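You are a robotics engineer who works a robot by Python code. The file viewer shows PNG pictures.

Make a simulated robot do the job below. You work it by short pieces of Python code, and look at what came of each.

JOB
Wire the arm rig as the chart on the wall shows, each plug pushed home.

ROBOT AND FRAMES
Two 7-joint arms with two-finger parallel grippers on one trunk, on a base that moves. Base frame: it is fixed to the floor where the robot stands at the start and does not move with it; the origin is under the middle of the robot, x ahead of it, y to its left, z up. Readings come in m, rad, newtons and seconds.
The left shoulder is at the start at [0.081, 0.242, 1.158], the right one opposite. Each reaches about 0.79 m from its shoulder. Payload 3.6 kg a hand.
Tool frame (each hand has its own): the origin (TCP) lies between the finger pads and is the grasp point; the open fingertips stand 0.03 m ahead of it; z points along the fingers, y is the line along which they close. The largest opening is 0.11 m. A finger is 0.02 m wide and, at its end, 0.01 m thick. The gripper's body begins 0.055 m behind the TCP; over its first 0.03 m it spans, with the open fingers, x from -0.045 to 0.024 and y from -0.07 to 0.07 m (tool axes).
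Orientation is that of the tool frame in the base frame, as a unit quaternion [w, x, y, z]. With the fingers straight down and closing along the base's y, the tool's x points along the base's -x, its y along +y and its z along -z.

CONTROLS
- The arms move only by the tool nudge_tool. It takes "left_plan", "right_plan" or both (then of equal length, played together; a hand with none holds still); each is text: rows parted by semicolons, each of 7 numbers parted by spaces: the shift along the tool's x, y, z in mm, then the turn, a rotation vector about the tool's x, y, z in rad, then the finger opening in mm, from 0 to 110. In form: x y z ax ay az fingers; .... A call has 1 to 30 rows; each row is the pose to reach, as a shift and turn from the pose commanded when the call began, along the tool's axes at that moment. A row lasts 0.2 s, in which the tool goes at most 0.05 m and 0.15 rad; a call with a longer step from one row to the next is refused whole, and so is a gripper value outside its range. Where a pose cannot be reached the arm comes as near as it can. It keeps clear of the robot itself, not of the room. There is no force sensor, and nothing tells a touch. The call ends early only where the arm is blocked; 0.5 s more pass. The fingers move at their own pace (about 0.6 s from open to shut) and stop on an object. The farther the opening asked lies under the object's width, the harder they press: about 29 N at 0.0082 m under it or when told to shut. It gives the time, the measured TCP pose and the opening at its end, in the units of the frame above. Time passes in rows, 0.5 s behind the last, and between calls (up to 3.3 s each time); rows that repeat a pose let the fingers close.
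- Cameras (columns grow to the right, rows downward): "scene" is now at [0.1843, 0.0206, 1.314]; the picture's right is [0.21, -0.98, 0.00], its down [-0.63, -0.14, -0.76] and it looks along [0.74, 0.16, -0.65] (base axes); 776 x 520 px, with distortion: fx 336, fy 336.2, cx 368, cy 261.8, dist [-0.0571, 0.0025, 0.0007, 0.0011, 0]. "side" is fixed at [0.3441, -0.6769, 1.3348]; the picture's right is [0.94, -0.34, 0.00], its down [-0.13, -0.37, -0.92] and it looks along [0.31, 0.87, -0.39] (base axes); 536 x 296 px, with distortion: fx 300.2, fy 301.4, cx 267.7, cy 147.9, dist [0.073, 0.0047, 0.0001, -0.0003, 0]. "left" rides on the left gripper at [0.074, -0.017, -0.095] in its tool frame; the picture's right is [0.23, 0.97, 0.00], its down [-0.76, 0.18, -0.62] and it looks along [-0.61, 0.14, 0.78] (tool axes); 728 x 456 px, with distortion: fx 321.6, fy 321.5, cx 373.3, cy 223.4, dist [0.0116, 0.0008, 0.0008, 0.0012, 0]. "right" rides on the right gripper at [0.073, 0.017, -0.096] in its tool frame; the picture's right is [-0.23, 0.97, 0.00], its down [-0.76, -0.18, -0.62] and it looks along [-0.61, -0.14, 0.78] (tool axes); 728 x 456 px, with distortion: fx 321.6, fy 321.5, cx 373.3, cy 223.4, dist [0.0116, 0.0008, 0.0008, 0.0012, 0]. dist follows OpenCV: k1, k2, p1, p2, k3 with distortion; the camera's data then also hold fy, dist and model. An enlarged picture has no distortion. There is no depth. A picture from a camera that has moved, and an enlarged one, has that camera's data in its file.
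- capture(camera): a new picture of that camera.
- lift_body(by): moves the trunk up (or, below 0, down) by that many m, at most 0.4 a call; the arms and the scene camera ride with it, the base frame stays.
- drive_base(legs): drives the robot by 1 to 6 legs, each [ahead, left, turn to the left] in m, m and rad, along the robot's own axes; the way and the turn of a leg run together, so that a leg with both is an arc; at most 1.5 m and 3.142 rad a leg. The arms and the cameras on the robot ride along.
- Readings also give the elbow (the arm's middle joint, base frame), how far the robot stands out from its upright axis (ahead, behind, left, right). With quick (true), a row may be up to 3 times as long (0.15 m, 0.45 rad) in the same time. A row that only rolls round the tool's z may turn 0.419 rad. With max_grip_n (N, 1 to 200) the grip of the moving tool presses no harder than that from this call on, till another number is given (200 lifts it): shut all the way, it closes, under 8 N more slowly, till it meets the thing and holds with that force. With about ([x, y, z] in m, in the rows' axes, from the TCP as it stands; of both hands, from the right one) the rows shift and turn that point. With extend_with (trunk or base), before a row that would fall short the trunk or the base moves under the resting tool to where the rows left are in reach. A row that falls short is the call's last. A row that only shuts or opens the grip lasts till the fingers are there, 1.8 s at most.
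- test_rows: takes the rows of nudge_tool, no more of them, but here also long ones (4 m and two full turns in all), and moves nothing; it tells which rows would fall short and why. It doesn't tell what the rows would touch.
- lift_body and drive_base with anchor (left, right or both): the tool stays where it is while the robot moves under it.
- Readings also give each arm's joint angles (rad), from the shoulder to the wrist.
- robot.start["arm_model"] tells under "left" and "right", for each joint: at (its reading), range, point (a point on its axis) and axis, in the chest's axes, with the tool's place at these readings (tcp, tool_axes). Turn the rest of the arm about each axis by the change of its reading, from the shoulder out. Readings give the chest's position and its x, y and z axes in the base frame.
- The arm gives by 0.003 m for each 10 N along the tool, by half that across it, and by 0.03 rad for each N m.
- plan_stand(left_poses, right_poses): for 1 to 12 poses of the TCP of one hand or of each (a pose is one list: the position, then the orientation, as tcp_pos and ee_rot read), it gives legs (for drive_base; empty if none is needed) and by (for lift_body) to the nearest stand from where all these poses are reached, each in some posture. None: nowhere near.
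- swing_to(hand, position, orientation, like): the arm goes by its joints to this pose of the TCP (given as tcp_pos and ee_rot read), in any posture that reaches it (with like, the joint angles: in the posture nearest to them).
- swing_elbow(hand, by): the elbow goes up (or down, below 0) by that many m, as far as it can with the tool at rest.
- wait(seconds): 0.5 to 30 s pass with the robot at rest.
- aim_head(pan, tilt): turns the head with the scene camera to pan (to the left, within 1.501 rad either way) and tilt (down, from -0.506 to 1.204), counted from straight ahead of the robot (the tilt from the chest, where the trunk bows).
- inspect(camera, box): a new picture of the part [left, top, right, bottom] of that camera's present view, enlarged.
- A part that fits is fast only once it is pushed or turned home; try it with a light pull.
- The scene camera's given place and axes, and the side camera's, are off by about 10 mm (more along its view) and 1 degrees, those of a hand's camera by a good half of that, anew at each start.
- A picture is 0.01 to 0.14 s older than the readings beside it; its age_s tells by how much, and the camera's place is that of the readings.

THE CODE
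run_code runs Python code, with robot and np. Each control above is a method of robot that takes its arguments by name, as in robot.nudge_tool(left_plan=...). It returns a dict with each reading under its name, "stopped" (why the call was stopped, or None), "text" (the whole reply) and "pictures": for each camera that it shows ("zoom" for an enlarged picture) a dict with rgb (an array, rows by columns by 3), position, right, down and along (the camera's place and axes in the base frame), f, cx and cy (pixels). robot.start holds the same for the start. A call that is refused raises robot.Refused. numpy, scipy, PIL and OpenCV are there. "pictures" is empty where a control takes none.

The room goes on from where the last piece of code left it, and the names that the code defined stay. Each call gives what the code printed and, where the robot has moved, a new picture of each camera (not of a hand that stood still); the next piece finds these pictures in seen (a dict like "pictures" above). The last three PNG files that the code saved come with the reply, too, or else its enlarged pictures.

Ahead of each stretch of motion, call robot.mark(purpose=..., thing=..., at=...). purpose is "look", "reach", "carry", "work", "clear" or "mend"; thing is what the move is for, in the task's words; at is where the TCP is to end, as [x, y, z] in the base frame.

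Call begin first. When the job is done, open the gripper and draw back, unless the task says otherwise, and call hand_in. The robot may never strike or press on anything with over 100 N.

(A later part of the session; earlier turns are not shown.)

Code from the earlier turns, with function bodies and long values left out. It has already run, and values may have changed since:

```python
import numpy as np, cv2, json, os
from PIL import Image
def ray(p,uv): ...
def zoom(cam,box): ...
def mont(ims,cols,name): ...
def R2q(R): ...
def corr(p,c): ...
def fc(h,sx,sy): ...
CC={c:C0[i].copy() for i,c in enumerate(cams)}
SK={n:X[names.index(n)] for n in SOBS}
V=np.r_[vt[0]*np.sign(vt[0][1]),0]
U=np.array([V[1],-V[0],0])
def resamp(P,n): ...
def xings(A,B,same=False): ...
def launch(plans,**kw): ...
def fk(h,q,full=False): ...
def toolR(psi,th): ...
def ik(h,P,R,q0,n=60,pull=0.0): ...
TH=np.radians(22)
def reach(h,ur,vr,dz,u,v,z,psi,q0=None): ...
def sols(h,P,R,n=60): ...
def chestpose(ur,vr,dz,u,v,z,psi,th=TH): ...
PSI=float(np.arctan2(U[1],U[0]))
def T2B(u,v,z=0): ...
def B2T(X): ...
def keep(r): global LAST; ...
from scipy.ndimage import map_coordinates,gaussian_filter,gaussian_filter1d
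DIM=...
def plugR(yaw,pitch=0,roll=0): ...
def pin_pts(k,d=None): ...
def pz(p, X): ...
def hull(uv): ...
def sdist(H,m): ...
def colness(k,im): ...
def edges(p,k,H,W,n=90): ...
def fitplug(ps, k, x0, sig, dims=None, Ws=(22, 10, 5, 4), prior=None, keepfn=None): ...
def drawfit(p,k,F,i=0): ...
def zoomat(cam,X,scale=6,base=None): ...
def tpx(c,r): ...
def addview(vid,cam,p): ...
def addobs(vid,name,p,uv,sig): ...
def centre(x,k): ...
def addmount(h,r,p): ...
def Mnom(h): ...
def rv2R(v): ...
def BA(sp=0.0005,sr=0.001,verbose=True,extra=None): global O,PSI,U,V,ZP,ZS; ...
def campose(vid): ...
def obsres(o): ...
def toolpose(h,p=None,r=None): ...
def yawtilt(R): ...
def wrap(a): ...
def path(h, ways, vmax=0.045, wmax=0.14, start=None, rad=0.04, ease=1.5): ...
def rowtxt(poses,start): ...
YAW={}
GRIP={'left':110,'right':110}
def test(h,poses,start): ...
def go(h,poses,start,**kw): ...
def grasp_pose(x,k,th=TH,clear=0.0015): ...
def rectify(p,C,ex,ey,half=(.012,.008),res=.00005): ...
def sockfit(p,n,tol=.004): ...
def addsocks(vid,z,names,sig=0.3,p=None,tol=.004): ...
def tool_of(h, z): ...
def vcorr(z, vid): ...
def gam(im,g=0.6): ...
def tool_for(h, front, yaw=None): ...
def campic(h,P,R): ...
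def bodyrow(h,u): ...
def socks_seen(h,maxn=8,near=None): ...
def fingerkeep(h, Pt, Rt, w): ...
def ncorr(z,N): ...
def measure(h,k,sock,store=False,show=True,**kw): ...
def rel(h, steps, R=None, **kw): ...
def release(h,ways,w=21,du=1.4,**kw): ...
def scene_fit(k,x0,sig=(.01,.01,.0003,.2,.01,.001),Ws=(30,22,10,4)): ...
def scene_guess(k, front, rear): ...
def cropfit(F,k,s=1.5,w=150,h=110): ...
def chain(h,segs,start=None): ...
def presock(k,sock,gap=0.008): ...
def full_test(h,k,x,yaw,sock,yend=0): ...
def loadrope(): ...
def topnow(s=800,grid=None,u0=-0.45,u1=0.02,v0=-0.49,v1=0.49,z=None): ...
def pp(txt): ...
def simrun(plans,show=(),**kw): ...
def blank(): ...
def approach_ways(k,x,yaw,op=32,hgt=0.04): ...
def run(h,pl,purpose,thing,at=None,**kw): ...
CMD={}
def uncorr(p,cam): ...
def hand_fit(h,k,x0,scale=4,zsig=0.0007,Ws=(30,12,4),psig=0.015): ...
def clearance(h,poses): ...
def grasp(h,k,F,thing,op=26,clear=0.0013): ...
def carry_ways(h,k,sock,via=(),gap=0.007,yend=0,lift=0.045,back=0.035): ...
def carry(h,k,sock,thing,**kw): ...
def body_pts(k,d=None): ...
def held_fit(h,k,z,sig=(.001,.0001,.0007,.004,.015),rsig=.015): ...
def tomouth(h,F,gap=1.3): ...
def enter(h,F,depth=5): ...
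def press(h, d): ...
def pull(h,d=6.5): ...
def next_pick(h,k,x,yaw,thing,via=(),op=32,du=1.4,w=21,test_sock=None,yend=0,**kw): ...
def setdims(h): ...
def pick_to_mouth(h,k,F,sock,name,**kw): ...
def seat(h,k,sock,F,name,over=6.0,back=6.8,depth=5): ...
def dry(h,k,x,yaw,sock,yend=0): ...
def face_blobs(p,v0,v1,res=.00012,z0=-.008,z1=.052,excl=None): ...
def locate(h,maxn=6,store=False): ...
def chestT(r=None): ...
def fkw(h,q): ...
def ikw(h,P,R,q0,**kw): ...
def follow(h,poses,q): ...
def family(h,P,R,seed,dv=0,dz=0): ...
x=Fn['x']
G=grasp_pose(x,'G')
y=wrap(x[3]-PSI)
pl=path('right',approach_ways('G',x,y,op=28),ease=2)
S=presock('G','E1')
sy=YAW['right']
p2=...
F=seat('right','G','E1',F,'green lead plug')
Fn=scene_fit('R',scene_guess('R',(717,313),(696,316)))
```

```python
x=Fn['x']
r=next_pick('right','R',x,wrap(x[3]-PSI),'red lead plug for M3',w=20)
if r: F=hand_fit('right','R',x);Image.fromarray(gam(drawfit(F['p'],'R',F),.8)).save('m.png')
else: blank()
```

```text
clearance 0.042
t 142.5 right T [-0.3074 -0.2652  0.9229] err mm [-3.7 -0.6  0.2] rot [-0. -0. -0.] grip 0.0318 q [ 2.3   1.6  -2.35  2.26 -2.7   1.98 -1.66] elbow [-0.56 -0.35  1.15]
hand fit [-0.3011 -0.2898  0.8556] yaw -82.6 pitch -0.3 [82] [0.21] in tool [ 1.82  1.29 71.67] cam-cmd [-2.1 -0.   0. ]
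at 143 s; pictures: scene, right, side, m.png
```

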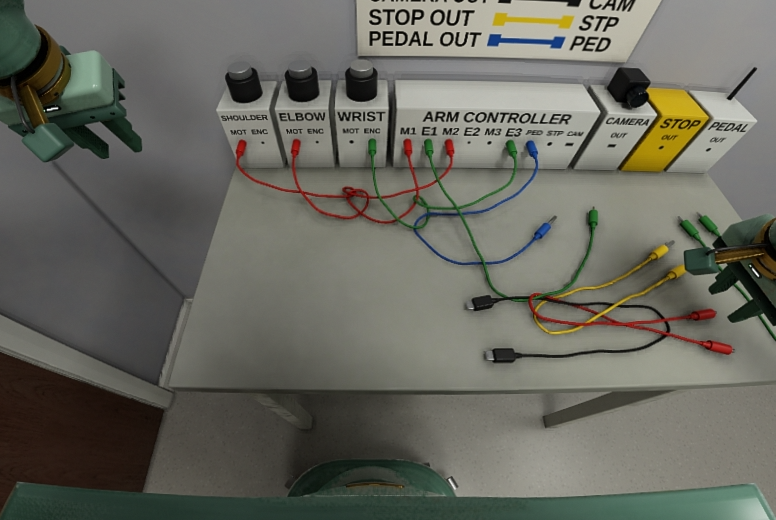

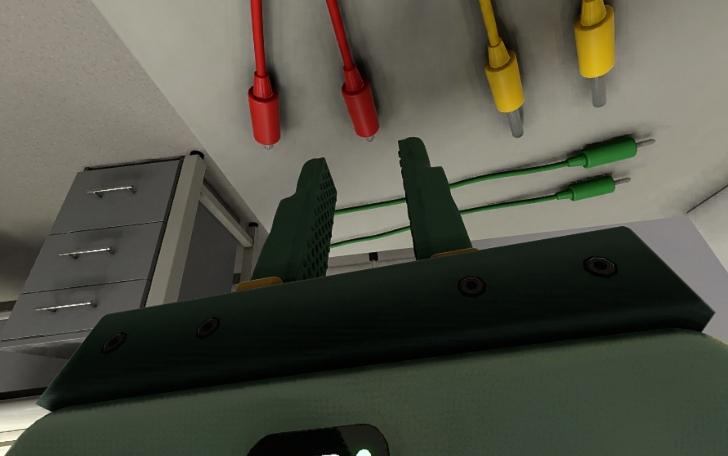

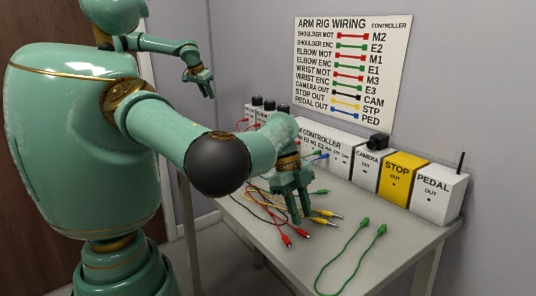

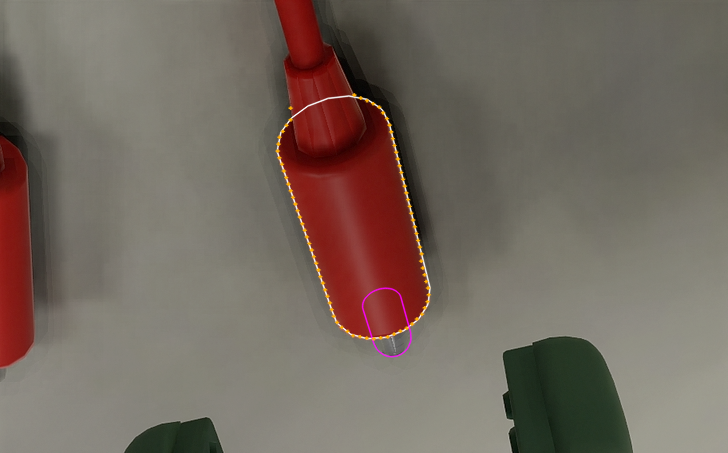

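```python
F=pick_to_mouth('right','R',F,'M3','red lead plug',lift=0.07,via=[(-0.24,-0.13,1.02),(-0.14,-0.01,1.0)],back=0.02)
```

```text
t 144.2 right T [-0.3056 -0.2662  0.8826] err mm [-1.3 -0.7  1.2] rot [-3.  1. -2.] grip 0.0128 q [ 2.2   1.54 -2.41  2.21 -2.68  1.78 -1.49] elbow [-0.54 -0.35  1.15]
expected [-12.57   0.    32.97] held [-12.8    0.14  33.44] pitch 0.79 [46] [0.32]
clearance 0.026
t 147.9 right T [-0.0389 -0.0008  0.9387] err mm [ 1.7 -0.   2.2] rot [ 3. -0.  2.] grip 0.0128 q [ 1.81  0.64 -1.82  1.54 -2.2   1.34 -2.53] elbow [-0.31 -0.2   1.18]
3 sockets 14 letters rms 0.57 N [-0.8 -0.9  1.5 -0.  -0.3  0.3] | in hand [-13.08   0.09  33.83] [47] [0.56] | pitch 0.45 yaw 0.16 roll -5.50 tip mm [-5.51 -0.93  2.05] face mm [-15.01  -0.96   1.97]
t 148.6 stopped None moved mm [ 4.5  2.5 -2.1] grip 0.0128
3 sockets 16 letters rms 0.54 N [-0.8 -0.3  0.  -0.2 -0.2  0.5] | in hand [-13.16   0.11  33.51] [47] [0.49] | pitch 1.09 yaw 0.12 roll -6.01 tip mm [-1.35  0.7   0.13] face mm [-10.85   0.68  -0.05]
at 149 s; pictures: scene, right, side, fit.png
```

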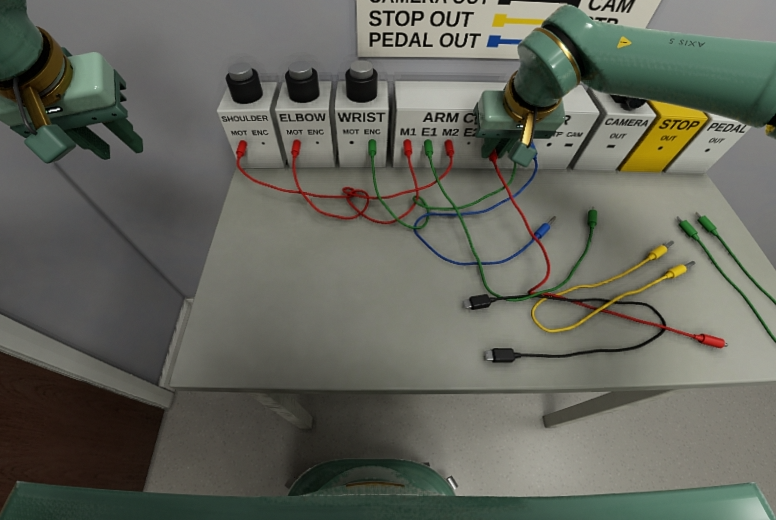

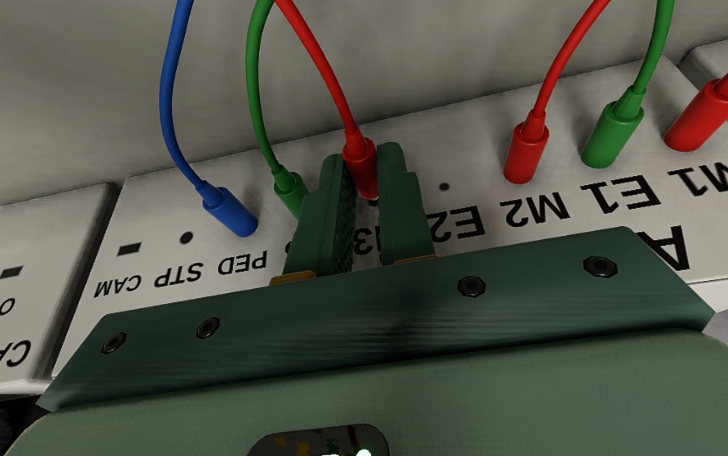

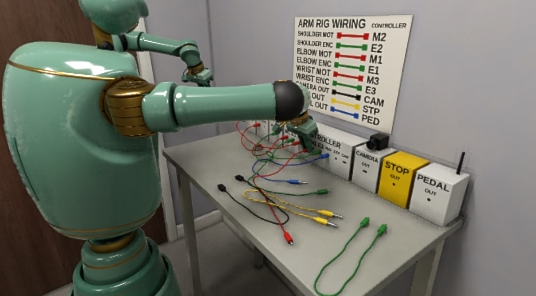

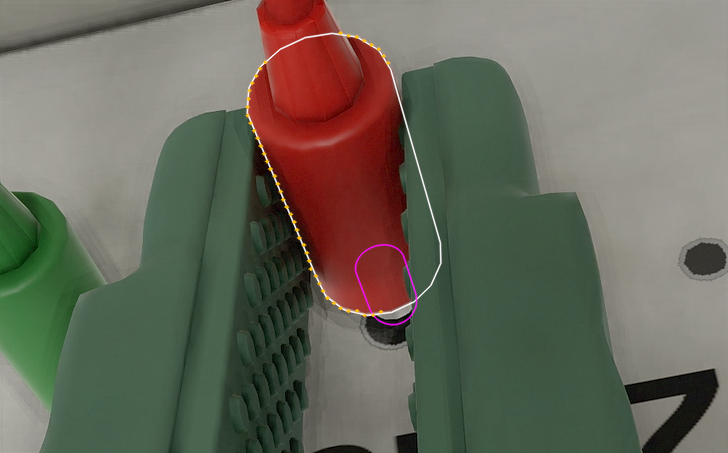

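```python
F=seat('right','R','M3',F,'red lead plug')
mont([gam(zoom('scene',[460,190,650,320])['rgb'],.8),gam(zoom('side',[225,150,335,212])['rgb'],.8)],2,'m.png')
```

```text
t 149.7 stopped None moved mm [ 5.  -2.1 -1.8] grip 0.0128
3 sockets 15 letters rms 0.54 N [-1.6 -1.3  0.6 -0.3 -0.2 -0.8] | in hand [-13.18   0.13  33.48] [47] [0.42] | pitch 0.85 yaw 0.22 roll 16.80 tip mm [ 3.57 -0.19 -0.33] face mm [-5.93 -0.22 -0.47]
t 150.8 stopped None moved mm [ 6.9 -0.3 -0.3] grip 0.0128
3 sockets 15 letters rms 0.51 N [-0.3 -0.5 -0.3 -1.1 -0.3  0.2] | in hand [-13.09   0.09  33.82] [47] [0.56] | pitch 0.66 yaw 0.18 roll 16.12 tip mm [11.59 -0.25 -0.82] face mm [ 2.09 -0.28 -0.93]
at 151 s; pictures: scene, right, side, fit.png, m.png
```

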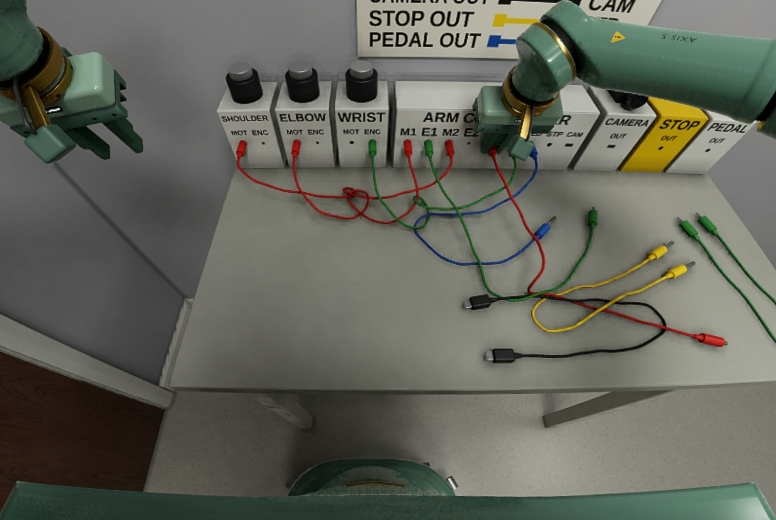

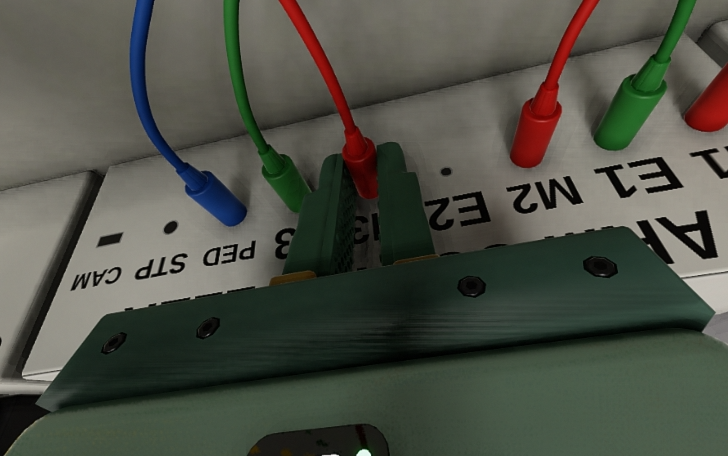

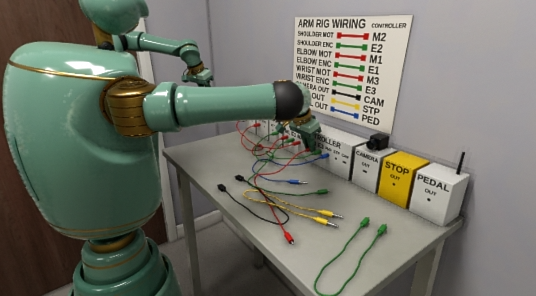

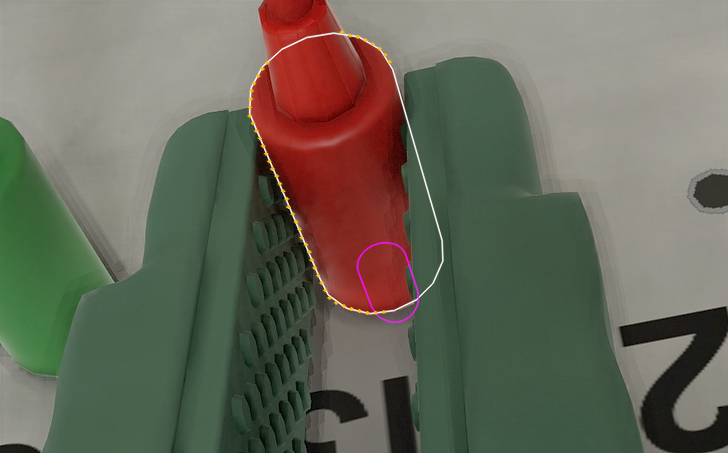

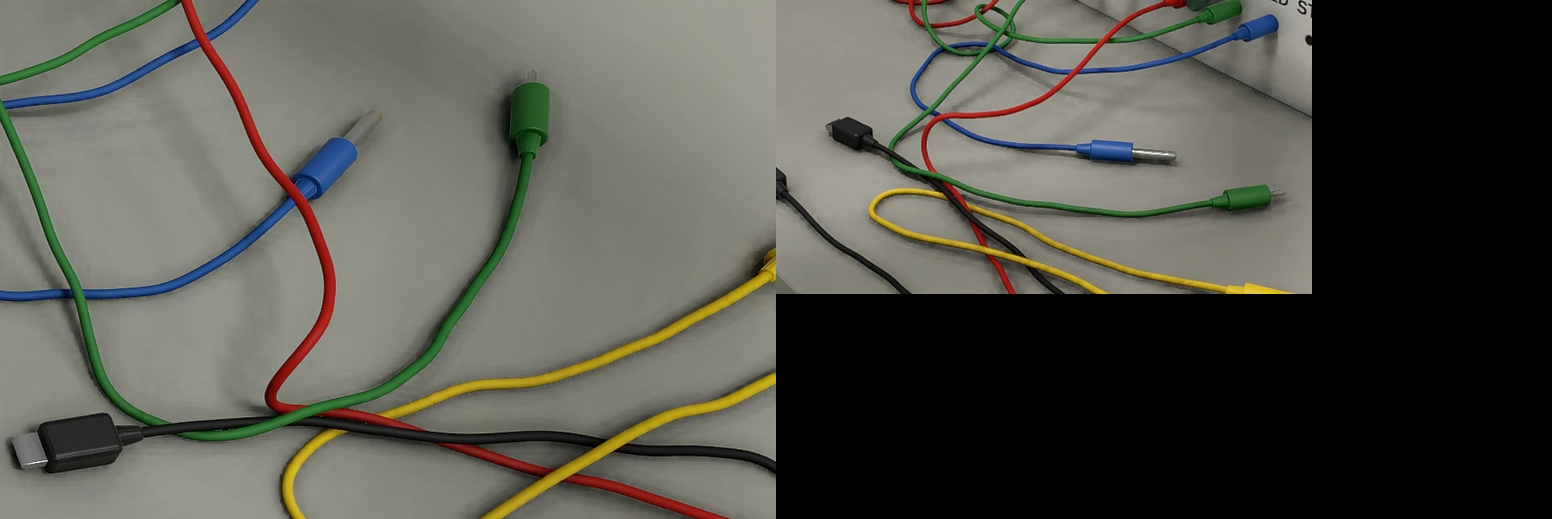

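```python
Fn=scene_fit('G',scene_guess('G',(593,210),(592,224)));x=Fn['x']
r=next_pick('right','G',x,wrap(x[3]-PSI),'green lead plug, to clear the way of the black lead',w=20,op=28)
if r: F=hand_fit('right','G',x);Image.fromarray(gam(drawfit(F['p'],'G',F),.8)).save('m.png')
else: blank()
```

```text
scene fit [-0.1098 -0.1757  0.8566] yaw -22.3 pitch -0.1 [83] [0.38]
clearance 0.041
t 153.8 right T [-0.1351 -0.1656  0.9234] err mm [-3.2  0.1  0.7] rot [ 5.  1. -1.] grip 0.0275 q [ 1.88  1.14 -1.94  1.92 -2.38  1.4  -2.27] elbow [-0.43 -0.31  1.17]
hand fit [-0.1095 -0.1759  0.8559] yaw -21.9 pitch -0.6 [82] [0.55] in tool [ 0.48  0.56 71.96] cam-cmd [-2.  -0.5  0.2]
at 154 s; pictures: scene, right, side, m.png
```

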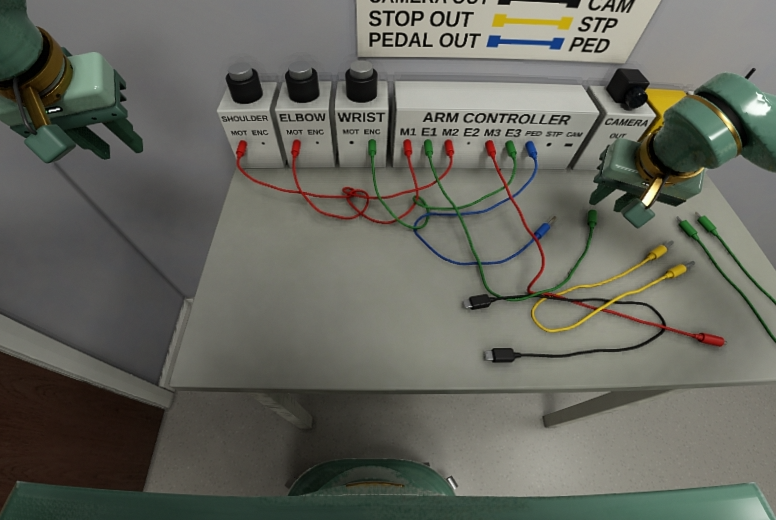

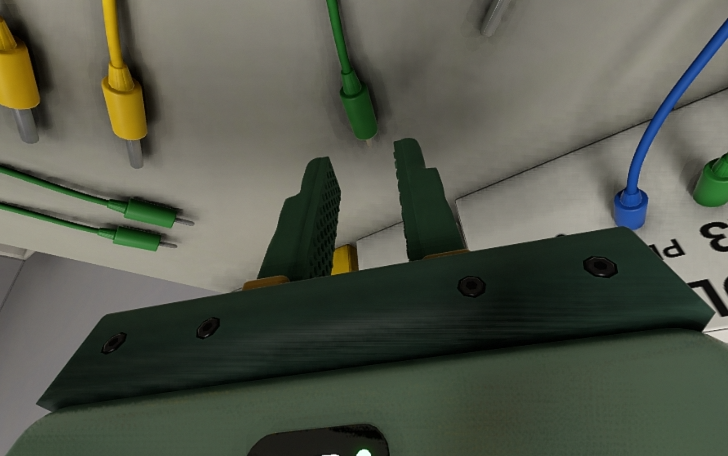

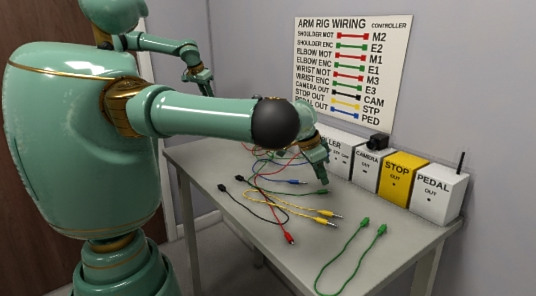

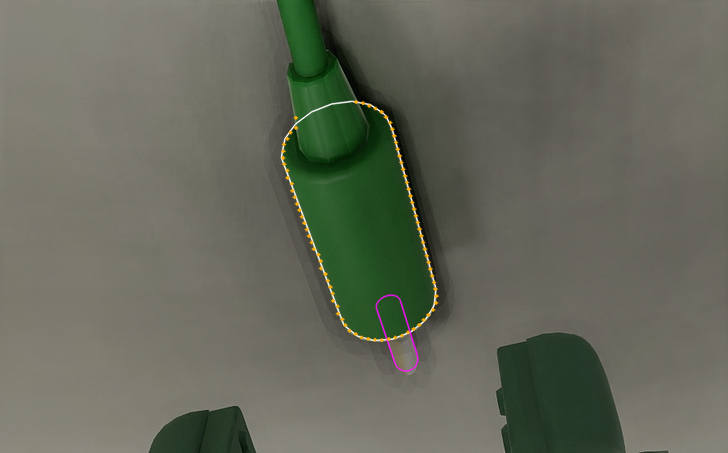

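```python
grasp('right','G',F,'green lead plug, to clear the way of the black lead',op=24)
P0,R0=toolpose('right');xn=np.r_[T2B(-0.137,-0.238,ZP),PSI-np.radians(45),0,0];Gn=grasp_pose(xn,'G');Gn[2]=P0[2]+0.0008
poses,st=path('right',[(P0+[0,0,0.014],None,None,0),(Gn+[0,0,0.014],xn[3],TH,0),(Gn,xn[3],TH,0)],vmax=0.025,rad=0.02)
robot.mark(purpose='carry',thing='green lead plug, out of the way of the black lead',at=Gn.tolist());r=go('right',poses,st)
P0,R0=toolpose('right');GRIP['right']=28
S_=T2B(-0.19,-0.19,0.99)
poses,_=path('right',[(P0+[0,0,0.03],xn[3],TH,28),(S_,xn[3],TH,28)],rad=0.03);poses=[(P0,R0,28,xn[3])]+poses
robot.mark(purpose='clear',thing='green lead plug',at=S_.tolist());r=go('right',poses,(P0,R0))
Fb=scene_fit('B',scene_guess('B',(548,226),(538,236)))
mont([gam(zoom('scene',[460,190,700,350])['rgb'],.8)],1,'m.png')
```

```text
t 155.4 right T [-0.1321 -0.1662  0.8844] err mm [-0.6  0.6  2.6] rot [-6.  2.  1.] grip 0.0125 q [ 1.78  1.11 -1.96  1.87 -2.42  1.31 -2.2 ] elbow [-0.41 -0.3   1.16]
expected [-12.57  -0.    32.97] held [-13.08   0.26  35.03] pitch -0.03 [40] [0.6]
t 156.8 right T [-0.1532 -0.2226  0.8839] err mm [ 1.2 -1.3 -1.3] rot [ 3. -3. -5.] grip 0.0124 q [ 1.77  1.19 -1.94  1.85 -2.48  1.45 -1.96] elbow [-0.44 -0.32  1.16]
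t 158.6 right T [-0.1904 -0.1892  0.99  ] err mm [-0.6  0.6  0. ] rot [-0.  0.  5.] grip 0.0275 q [ 2.03  1.27 -1.88  2.1  -2.48  1.82 -2.09] elbow [-0.46 -0.33  1.18]
scene fit [-0.1424 -0.0839  0.8566] yaw -46.3 pitch -0.1 [70] [0.27]
at 159 s; pictures: scene, right, side, m.png
```

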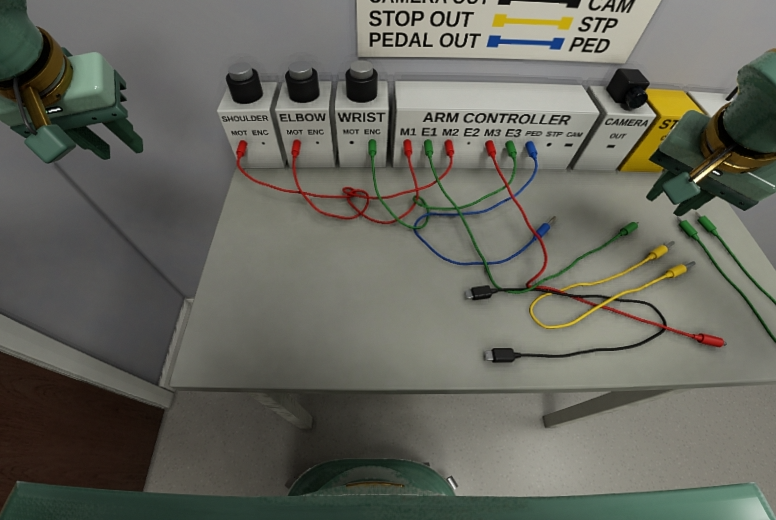

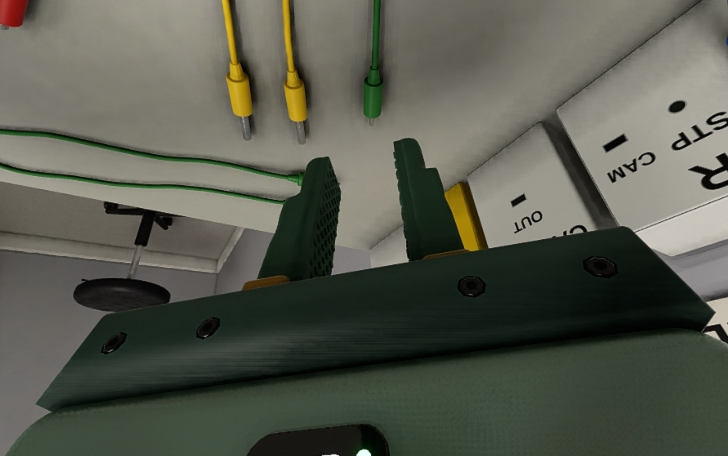

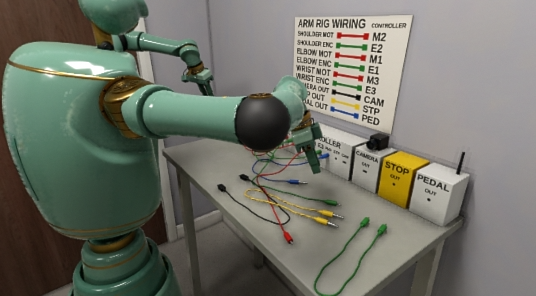

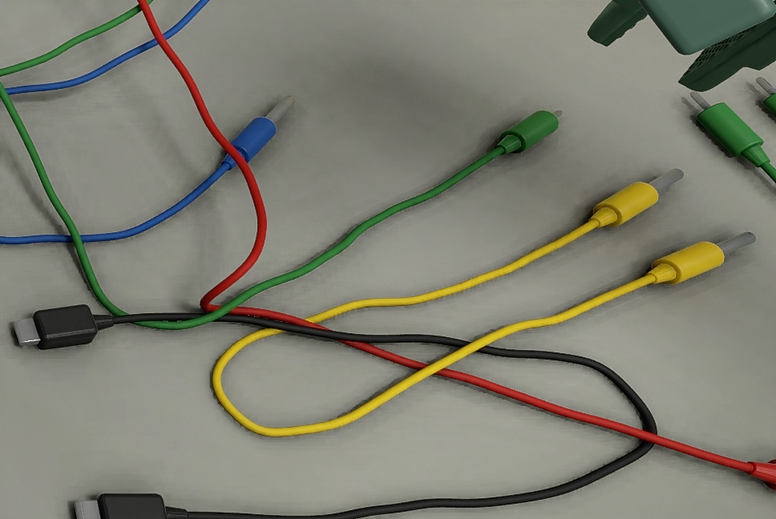

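```python
za=corr(zoom('scene',[480,170,610,257]),CC['scene']);zb=corr(zoom('side',[235,140,325,190]),CC['side'])
ra=colness('R',za['rgb'])>0.6;rb_=gaussian_filter((colness('R',zb['rgb'])>0.6).astype(float),1.2)
x=Fb['x'];G=grasp_pose(x,'B');Rg=toolR(x[3],TH)
for row in range(40,519,50):
    cs=np.nonzero(ra[row])[0]
    if not len(cs): continue
    o,d=ray(za,(cs.mean(),row));zs_=np.arange(0.852,0.92,0.0005);Xs=o+d*((zs_-o[2])/d[2])[:,None];uv=pz(zb,Xs);sc=map_coordinates(rb_,[uv[:,1],uv[:,0]],order=1)
    Xb=Xs[sc.argmax()];print(B2T(Xb),round(sc.max(),2),'in tool at grasp',(Rg.T@(Xb-G)*1000).round(0))
DV=-0.05;qa=np.array(LAST['right_joint angles'])
qb,e=ikw('right',G+[0,0,0.07]-V*DV,Rg,[2.1,0.8,-2.2,1.9,1.8,-1.4,2.2]);L=[fkw('right',qa+(qb-qa)*t) for t in np.linspace(0,1,11)]
print(qb.round(2),e,clearance('right',L));print(np.array([B2T(l[0]) for l in L]).T.round(2))
for dv in(-0.05,-0.08):
    fam=family('right',presock('B','PO')+U*0.043,toolR(PSI,TH),[1.9,0.5,-2.0,1.6,1.8,-1.3,0.5],dv);print(dv,[f[1].round(2) for f in fam[1:8:3]])
blank()
```

```text
[-0.0764 -0.004   0.909 ] 0.98 in tool at grasp [-21. 103. -20.]
[-0.0943 -0.0091  0.907 ] 0.99 in tool at grasp [-12.  86. -21.]
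[-0.1096 -0.0136  0.903 ] 0.98 in tool at grasp [ -4.  72. -20.]
[-0.1247 -0.0198  0.899 ] 0.99 in tool at grasp [  3.  57. -19.]
[-0.1402 -0.027   0.896 ] 0.99 in tool at grasp [ 10.  41. -18.]
[-0.155  -0.0313  0.8925] 0.99 in tool at grasp [ 17.  27. -18.]
[-0.1702 -0.0354  0.89  ] 0.99 in tool at grasp [ 25.  13. -18.]
[-0.1873 -0.0417  0.8905] 0.99 in tool at grasp [ 32.  -3. -21.]
[-0.2045 -0.0443  0.892 ] 0.99 in tool at grasp [ 40. -18. -26.]
[-0.2203 -0.0437  0.8925] 0.99 in tool at grasp [ 51. -29. -31.]
[ 2.18  0.6  -2.23  1.99  1.85 -1.51  2.6 ] 1.1372016045743798e-06 0.09356947311616051
[[-0.19 -0.19 -0.2  -0.2  -0.18 -0.14 -0.1  -0.07 -0.07 -0.1  -0.16]
 [-0.19 -0.1  -0.02  0.05  0.1   0.12  0.12  0.09  0.06  0.02 -0.02]
 [ 0.99  0.98  0.99  1.03  1.07  1.09  1.09  1.06  1.02  0.97  0.95]]
-0.05 [array([ 1.89,  0.82, -2.35,  0.62,  2.64, -1.09, -0.11]), array([ 1.75,  0.87, -1.9 ,  0.62,  2.29, -1.21,  0.01]), array([ 1.6 ,  0.88, -1.45,  0.62,  2.  , -1.34,  0.08])]
-0.08 [array([ 1.96,  0.86, -2.35,  0.82,  2.48, -1.02,  0.04]), array([ 1.78,  0.93, -1.9 ,  0.82,  2.17, -1.17,  0.17]), array([ 1.58,  0.94, -1.45,  0.82,  1.93, -1.33,  0.24])]
at 159 s; pictures: none, as the robot has not moved
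```

```python
def sidestep(dv,du=0,**kw):
    hd=LAST['robot x, y, heading'][2];d=V*dv+U*du
    r=keep(robot.drive_base(legs=[[float(d@[np.cos(hd),np.sin(hd),0]),float(d@[-np.sin(hd),np.cos(hd),0]),0]],**kw))
    print('t',r['t'],r['stopped'],'base',B2T(np.r_[r['robot x, y, heading'][:2],0]),'heading',round(r['robot x, y, heading'][2]-PSI,4));return r
robot.mark(purpose='reach',thing='blue lead plug for PEDAL OUT',at=G.tolist())
sidestep(-0.07)
qa=np.array(LAST['right_joint angles']);Pp=G+[0,0,0.08]
qb,e=ikw('right',Pp,Rg,[2.1,0.6,-2.2,1.9,1.8,-1.4,2.4]);L=[fkw('right',qa+(qb-qa)*t) for t in np.linspace(0,1,11)];print(qb.round(2),clearance('right',L))
if clearance('right',L)>0.05 and e<1e-3:
    r=keep(robot.swing_to(hand='right',position=Pp.tolist(),orientation=R2q(Rg),like=qb.tolist()));YAW['right']=x[3];CMD['right']=(Pp,Rg)
    print(r['t'],r['stopped'],B2T(r['right_tcp_pos']),r['right_joint angles'])
    F=hand_fit('right','B',x);Image.fromarray(gam(drawfit(F['p'],'B',F),.8)).save('m.png')
    S=presock('B','PO');pl=chain('right',[[(G,x[3],TH,24)],[(G+[0,0,0.08],None,None,0),(S-U*0.02+[0,0,0.02],PSI,TH,0),(S+U*0.044,PSI,TH,0)]]);test('right',*pl);
```

```text
t 159.5 None base [-0.6549  0.1335  0.    ] heading 0.0037
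[ 2.21  0.52 -2.23  1.96  1.91 -1.5   2.63] 0.09746598116189566
164.8 None [-0.1583 -0.0668  0.9627] [2.22, 0.536, -2.234, 1.979, 1.904, -1.496, 2.621]
hand fit [-0.1405 -0.0841  0.8573] yaw -46.0 pitch -0.2 [82] [0.16] in tool [ 17.12   0.16 108.21] cam-cmd [1.4 0.1 1.4]
17 rows: every row is in reach
at 165 s; pictures: scene, right, left, side, m.png
```

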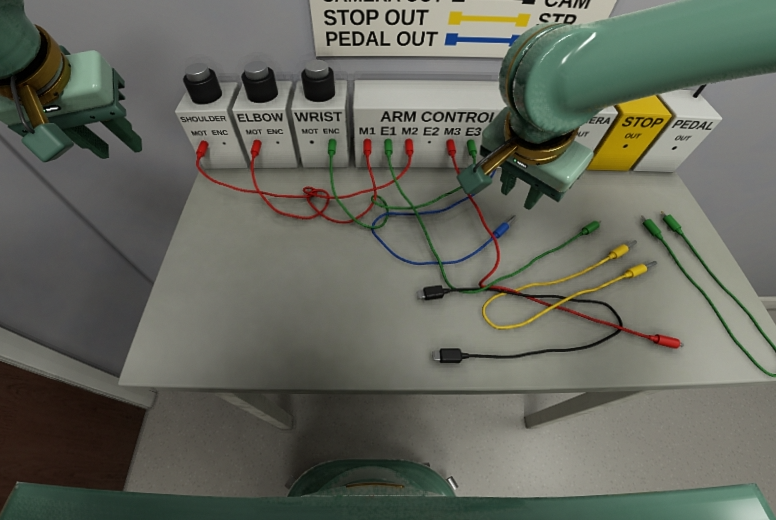

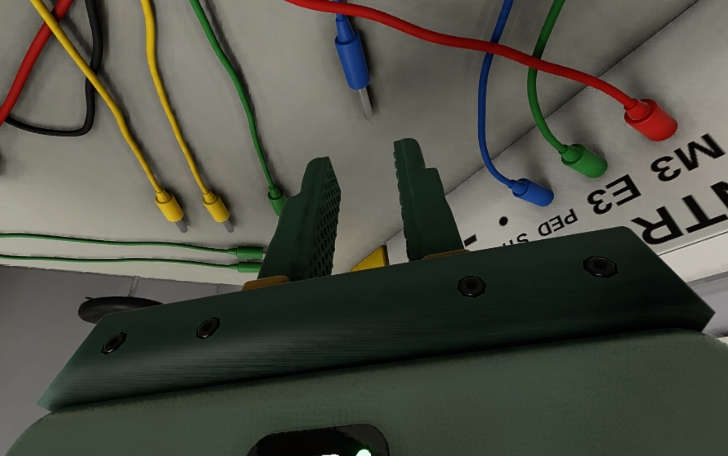

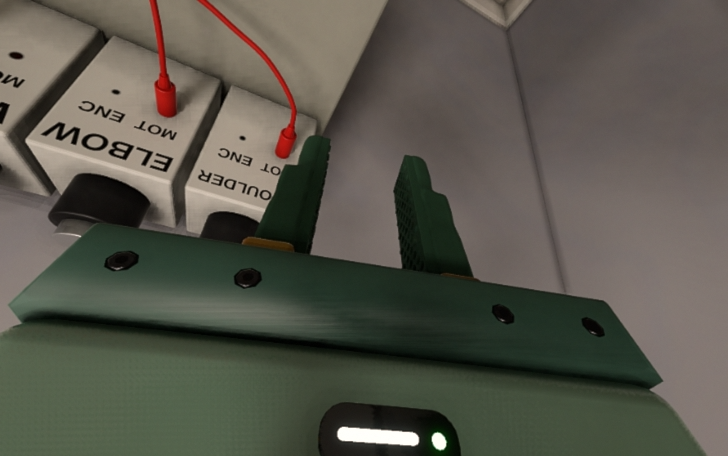

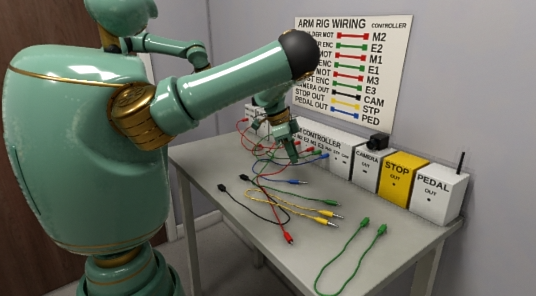

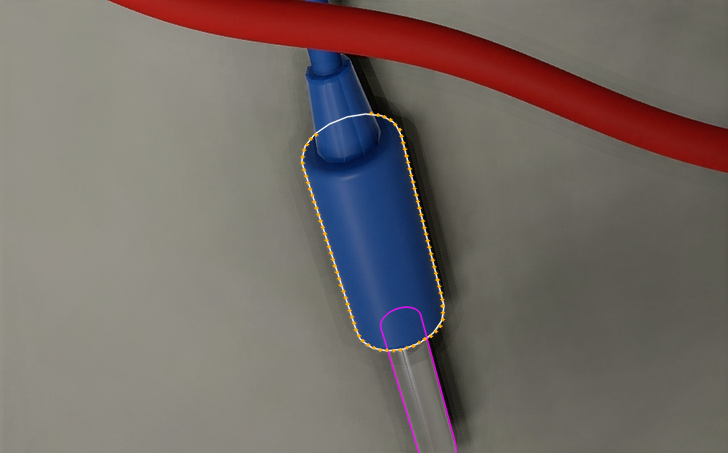

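```python
grasp('right','B',F,'blue lead plug for PEDAL OUT',op=23)
P0,R0=toolpose('right');y=YAW['right']
pl=path('right',[(P0+[0,0,0.007],y,TH,0),(T2B(-0.14,-0.095,0.897),y,TH,0),(T2B(-0.105,-0.19,0.95),None,None,0),(T2B(-0.09,-0.34,0.955),PSI-0.35,TH,0)],vmax=0.03,ease=2);print(clearance('right',pl[0]))
if 0.0118<LAST['right_grip_width']<0.014: r=run('right',pl,'carry','blue lead plug to PEDAL OUT',presock('B','PO'))
mont([gam(zoom('scene',[270,130,560,300])['rgb'],.8)],1,'m.png')
```

```text
t 166.7 right T [-0.16   -0.0666  0.8816] err mm [-2.8 -0.7 -1.6] rot [-4. -2. -6.] grip 0.0128 q [ 1.98  0.52 -2.22  1.92  1.68 -1.47  2.7 ] elbow [-0.3  -0.24  1.21]
expected [-12.57   0.    32.97] held [-12.92   0.17  34.06] pitch 0.53 [37] [0.86]
0.05421678741816644
t 169.8 right T [-0.09   -0.3419  0.9553] err mm [ 0.5 -1.9  0.3] rot [-1.  1. -4.] grip 0.0128 q [ 2.01  1.16 -2.05  1.54  1.76 -1.25  1.14] elbow [-0.43 -0.38  1.19]
at 170 s; pictures: scene, right, side, m.png
```

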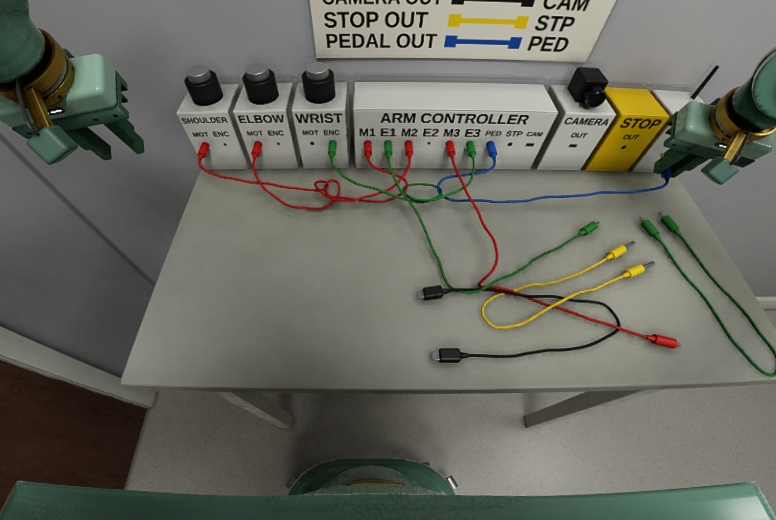

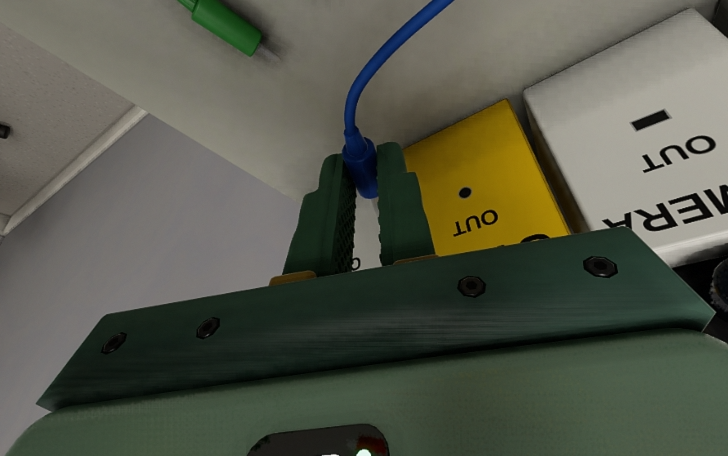

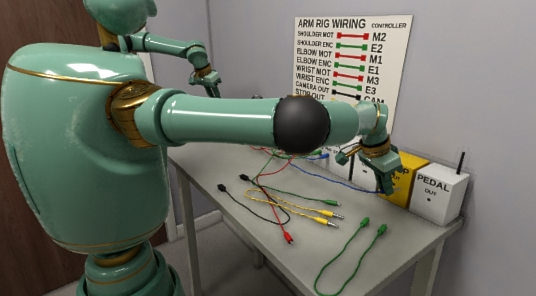

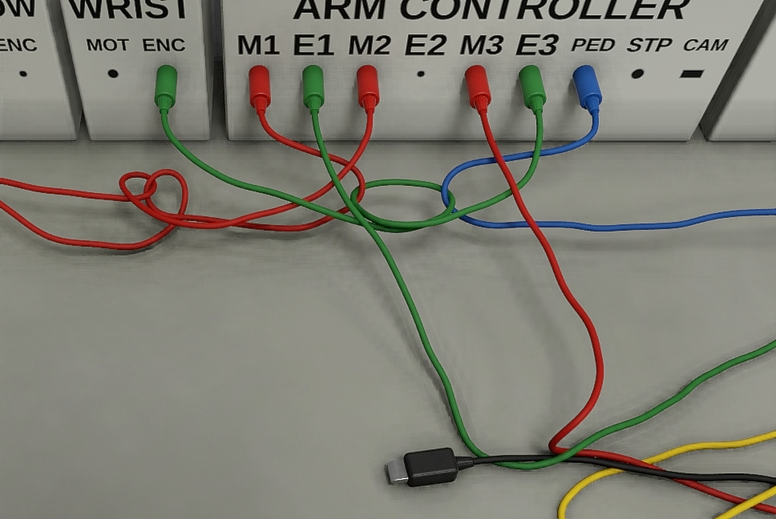

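```python
def finish_carry(h,k,sock,name,via=(),gap=0.007,back=0.012,up=0.006,yend=0):
    P,yw,th=tool_for(h,SK[sock]-U*(DIM[k]['Lp']+gap));yw=PSI+yend+wrap(yw-PSI)
    pl=path(h,[(T2B(*q),None,None,0) for q in via]+[(P-U*back+[0,0,up],yw,th,0),(P-U*0.004,yw,th,0)],vmax=0.03,ease=2);pl[0].append((P,toolR(yw,th),0,yw));print('clearance',round(clearance(h,pl[0]),3))
    if not run(h,pl,'carry',name+' to '+sock) or LAST['stopped']: return None
    F=measure(h,k,sock);e=F['e']*1000
    if abs(e[1])>4 or abs(e[2])>4 or not -12<e[0]<-3 or F['n'][0]<25 or abs(F['x'][4])>0.06: return F
    robot.mark(purpose='work',thing=name+' into '+sock,at=(toolpose(h)[0]+U*(DIM[k]['Lp']-F['e'][0])).tolist())
    tomouth(h,F);return measure(h,k,sock)
F=finish_carry('right','B','PO','blue lead plug')
mont([gam(zoom('scene',[270,130,560,300])['rgb'],.8)],1,'m.png')
```

```text
clearance 0.047
t 171.5 right T [-0.0585 -0.4132  0.9358] err mm [ 1.6  2.1 -1.1] rot [1. 3. 5.] grip 0.0128 q [ 1.82  1.1  -1.91  1.08  2.07 -1.15  0.25] elbow [-0.41 -0.37  1.17]
1 sockets 4 letters rms 0.69 N [ 0.7 -0.2  0.9 -0.  -0.3 -0.1] | in hand [-13.47   0.17  34.8 ] [47] [0.91] | pitch 0.42 yaw 0.34 roll 12.51 tip mm [-3.03  1.84 -0.34] face mm [-32.03   1.67  -0.55]
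t 172.0 stopped None moved mm [ 1.1 -1.4  0. ] grip 0.0128
1 sockets 3 letters rms 0.75 N [-0.9  1.   0.2 -0.  -0.1  0.2] | in hand [-13.47   0.17  34.8 ] [46] [0.98] | pitch 0.37 yaw 0.46 roll 13.00 tip mm [-2.42  0.68 -0.53] face mm [-31.41   0.45  -0.71]
at 172 s; pictures: scene, right, side, fit.png, m.png
```

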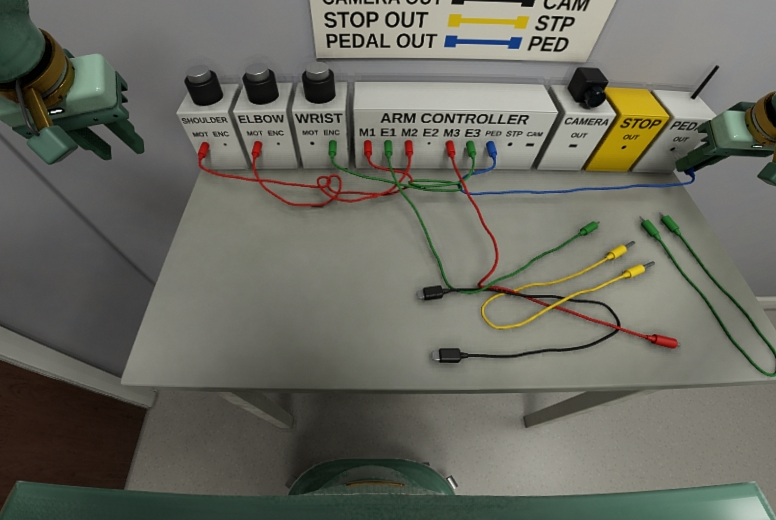

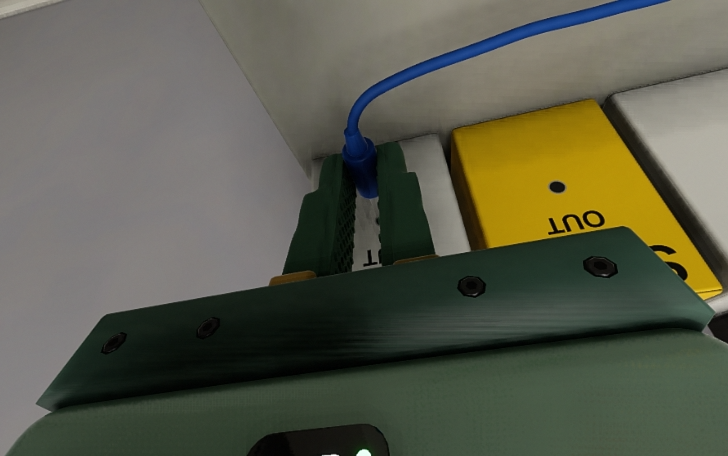

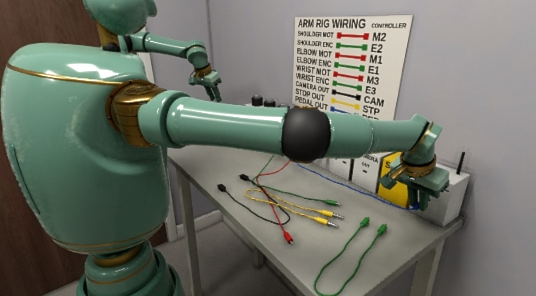

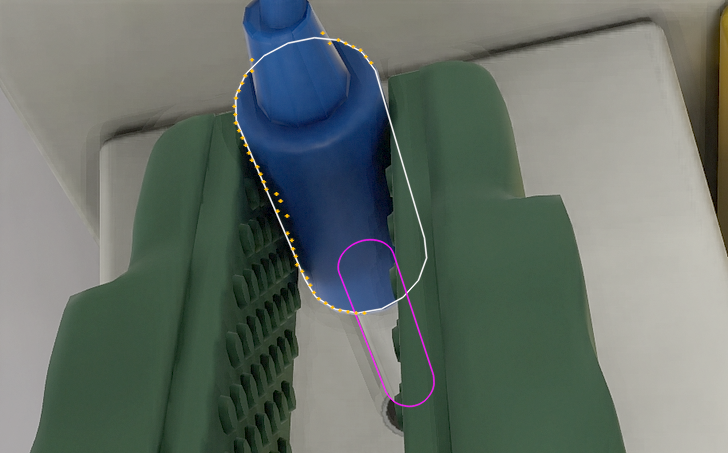

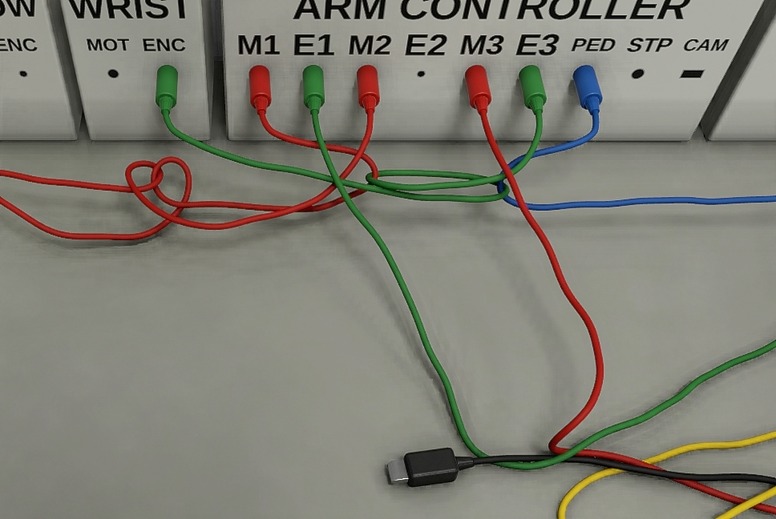

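```python
def xcheck(k,sock,F,s=4,w=90,h=60):
    ims=[]
    for cam in('scene','side'):
        b=robot.capture(camera=cam)['pictures'][cam];z=zoomat(cam,SK[sock],6,b);p=corr(z,CC[cam]);uv=pz(p,SK[sock])[0].round().astype(int)
        im=gam(z['rgb'],.8)[max(uv[1]-h,0):uv[1]+h,max(uv[0]-w,0):uv[0]+w];off=np.array([max(uv[0]-w,0),max(uv[1]-h,0)])
        im=cv2.resize(im,None,fx=s,fy=s,interpolation=cv2.INTER_CUBIC);im2=im.copy();T=lambda q:np.round(((q-off+.5)*s-.5)*8).astype(np.int32);x=F['x']
        for P_,c in((pin_pts(k),(255,0,255)),(body_pts(k),(255,255,255))): cv2.polylines(im2,[T(hull(pz(p,x[:3]+P_@plugR(*x[3:]).T)))],True,c,1,cv2.LINE_AA,3)
        cv2.circle(im2,tuple(T(pz(p,SK[sock])[0]).tolist()),16,(255,0,0),-1,cv2.LINE_AA,3);ims+=[im,im2]
    mont(ims,2,'m.png')
xcheck('B','PO',F)
```

```text
at 172 s; pictures: m.png
```

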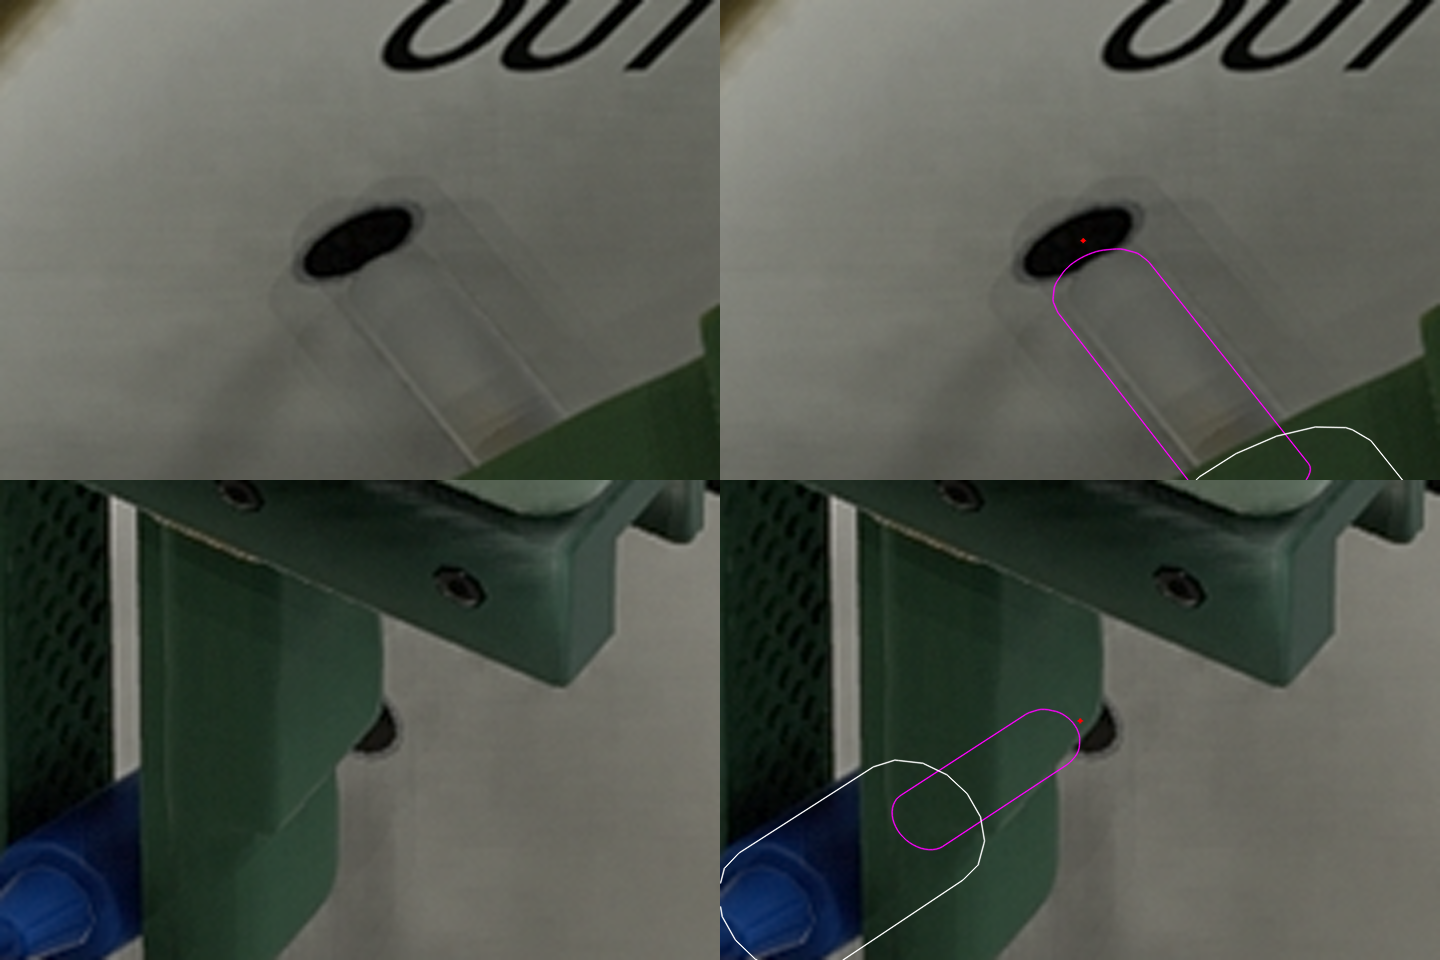

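```python
F['e'][:]=[-0.0028,0.00055,0.0002]
F=seat('right','B','PO',F,'blue lead plug',depth=6)
mont([gam(zoom('scene',[270,130,560,300])['rgb'],.8)],1,'m.png')
```

```text
t 173.0 stopped None moved mm [ 8.3 -1.   0.6] grip 0.0128
1 sockets 3 letters rms 0.81 N [ 0.1  0.   0.2 -0.1 -0.1 -0. ] | in hand [-13.42   0.16  34.72] [47] [0.95] | pitch 0.03 yaw 0.48 roll 15.12 tip mm [ 6.38 -0.03 -0.98] face mm [-22.61  -0.27  -1.  ]
t 175.1 stopped None moved mm [24.9  0.4 -0.4] grip 0.0128
1 sockets 3 letters rms 0.93 N [-0.3  0.3  0.2 -0.1 -0.1  0.1] | in hand [-13.44   0.16  34.35] [46] [0.69] | pitch 0.52 yaw 0.32 roll 14.25 tip mm [30.94  0.25 -0.9 ] face mm [ 1.94  0.09 -1.16]
at 175 s; pictures: scene, right, side, fit.png, m.png
```

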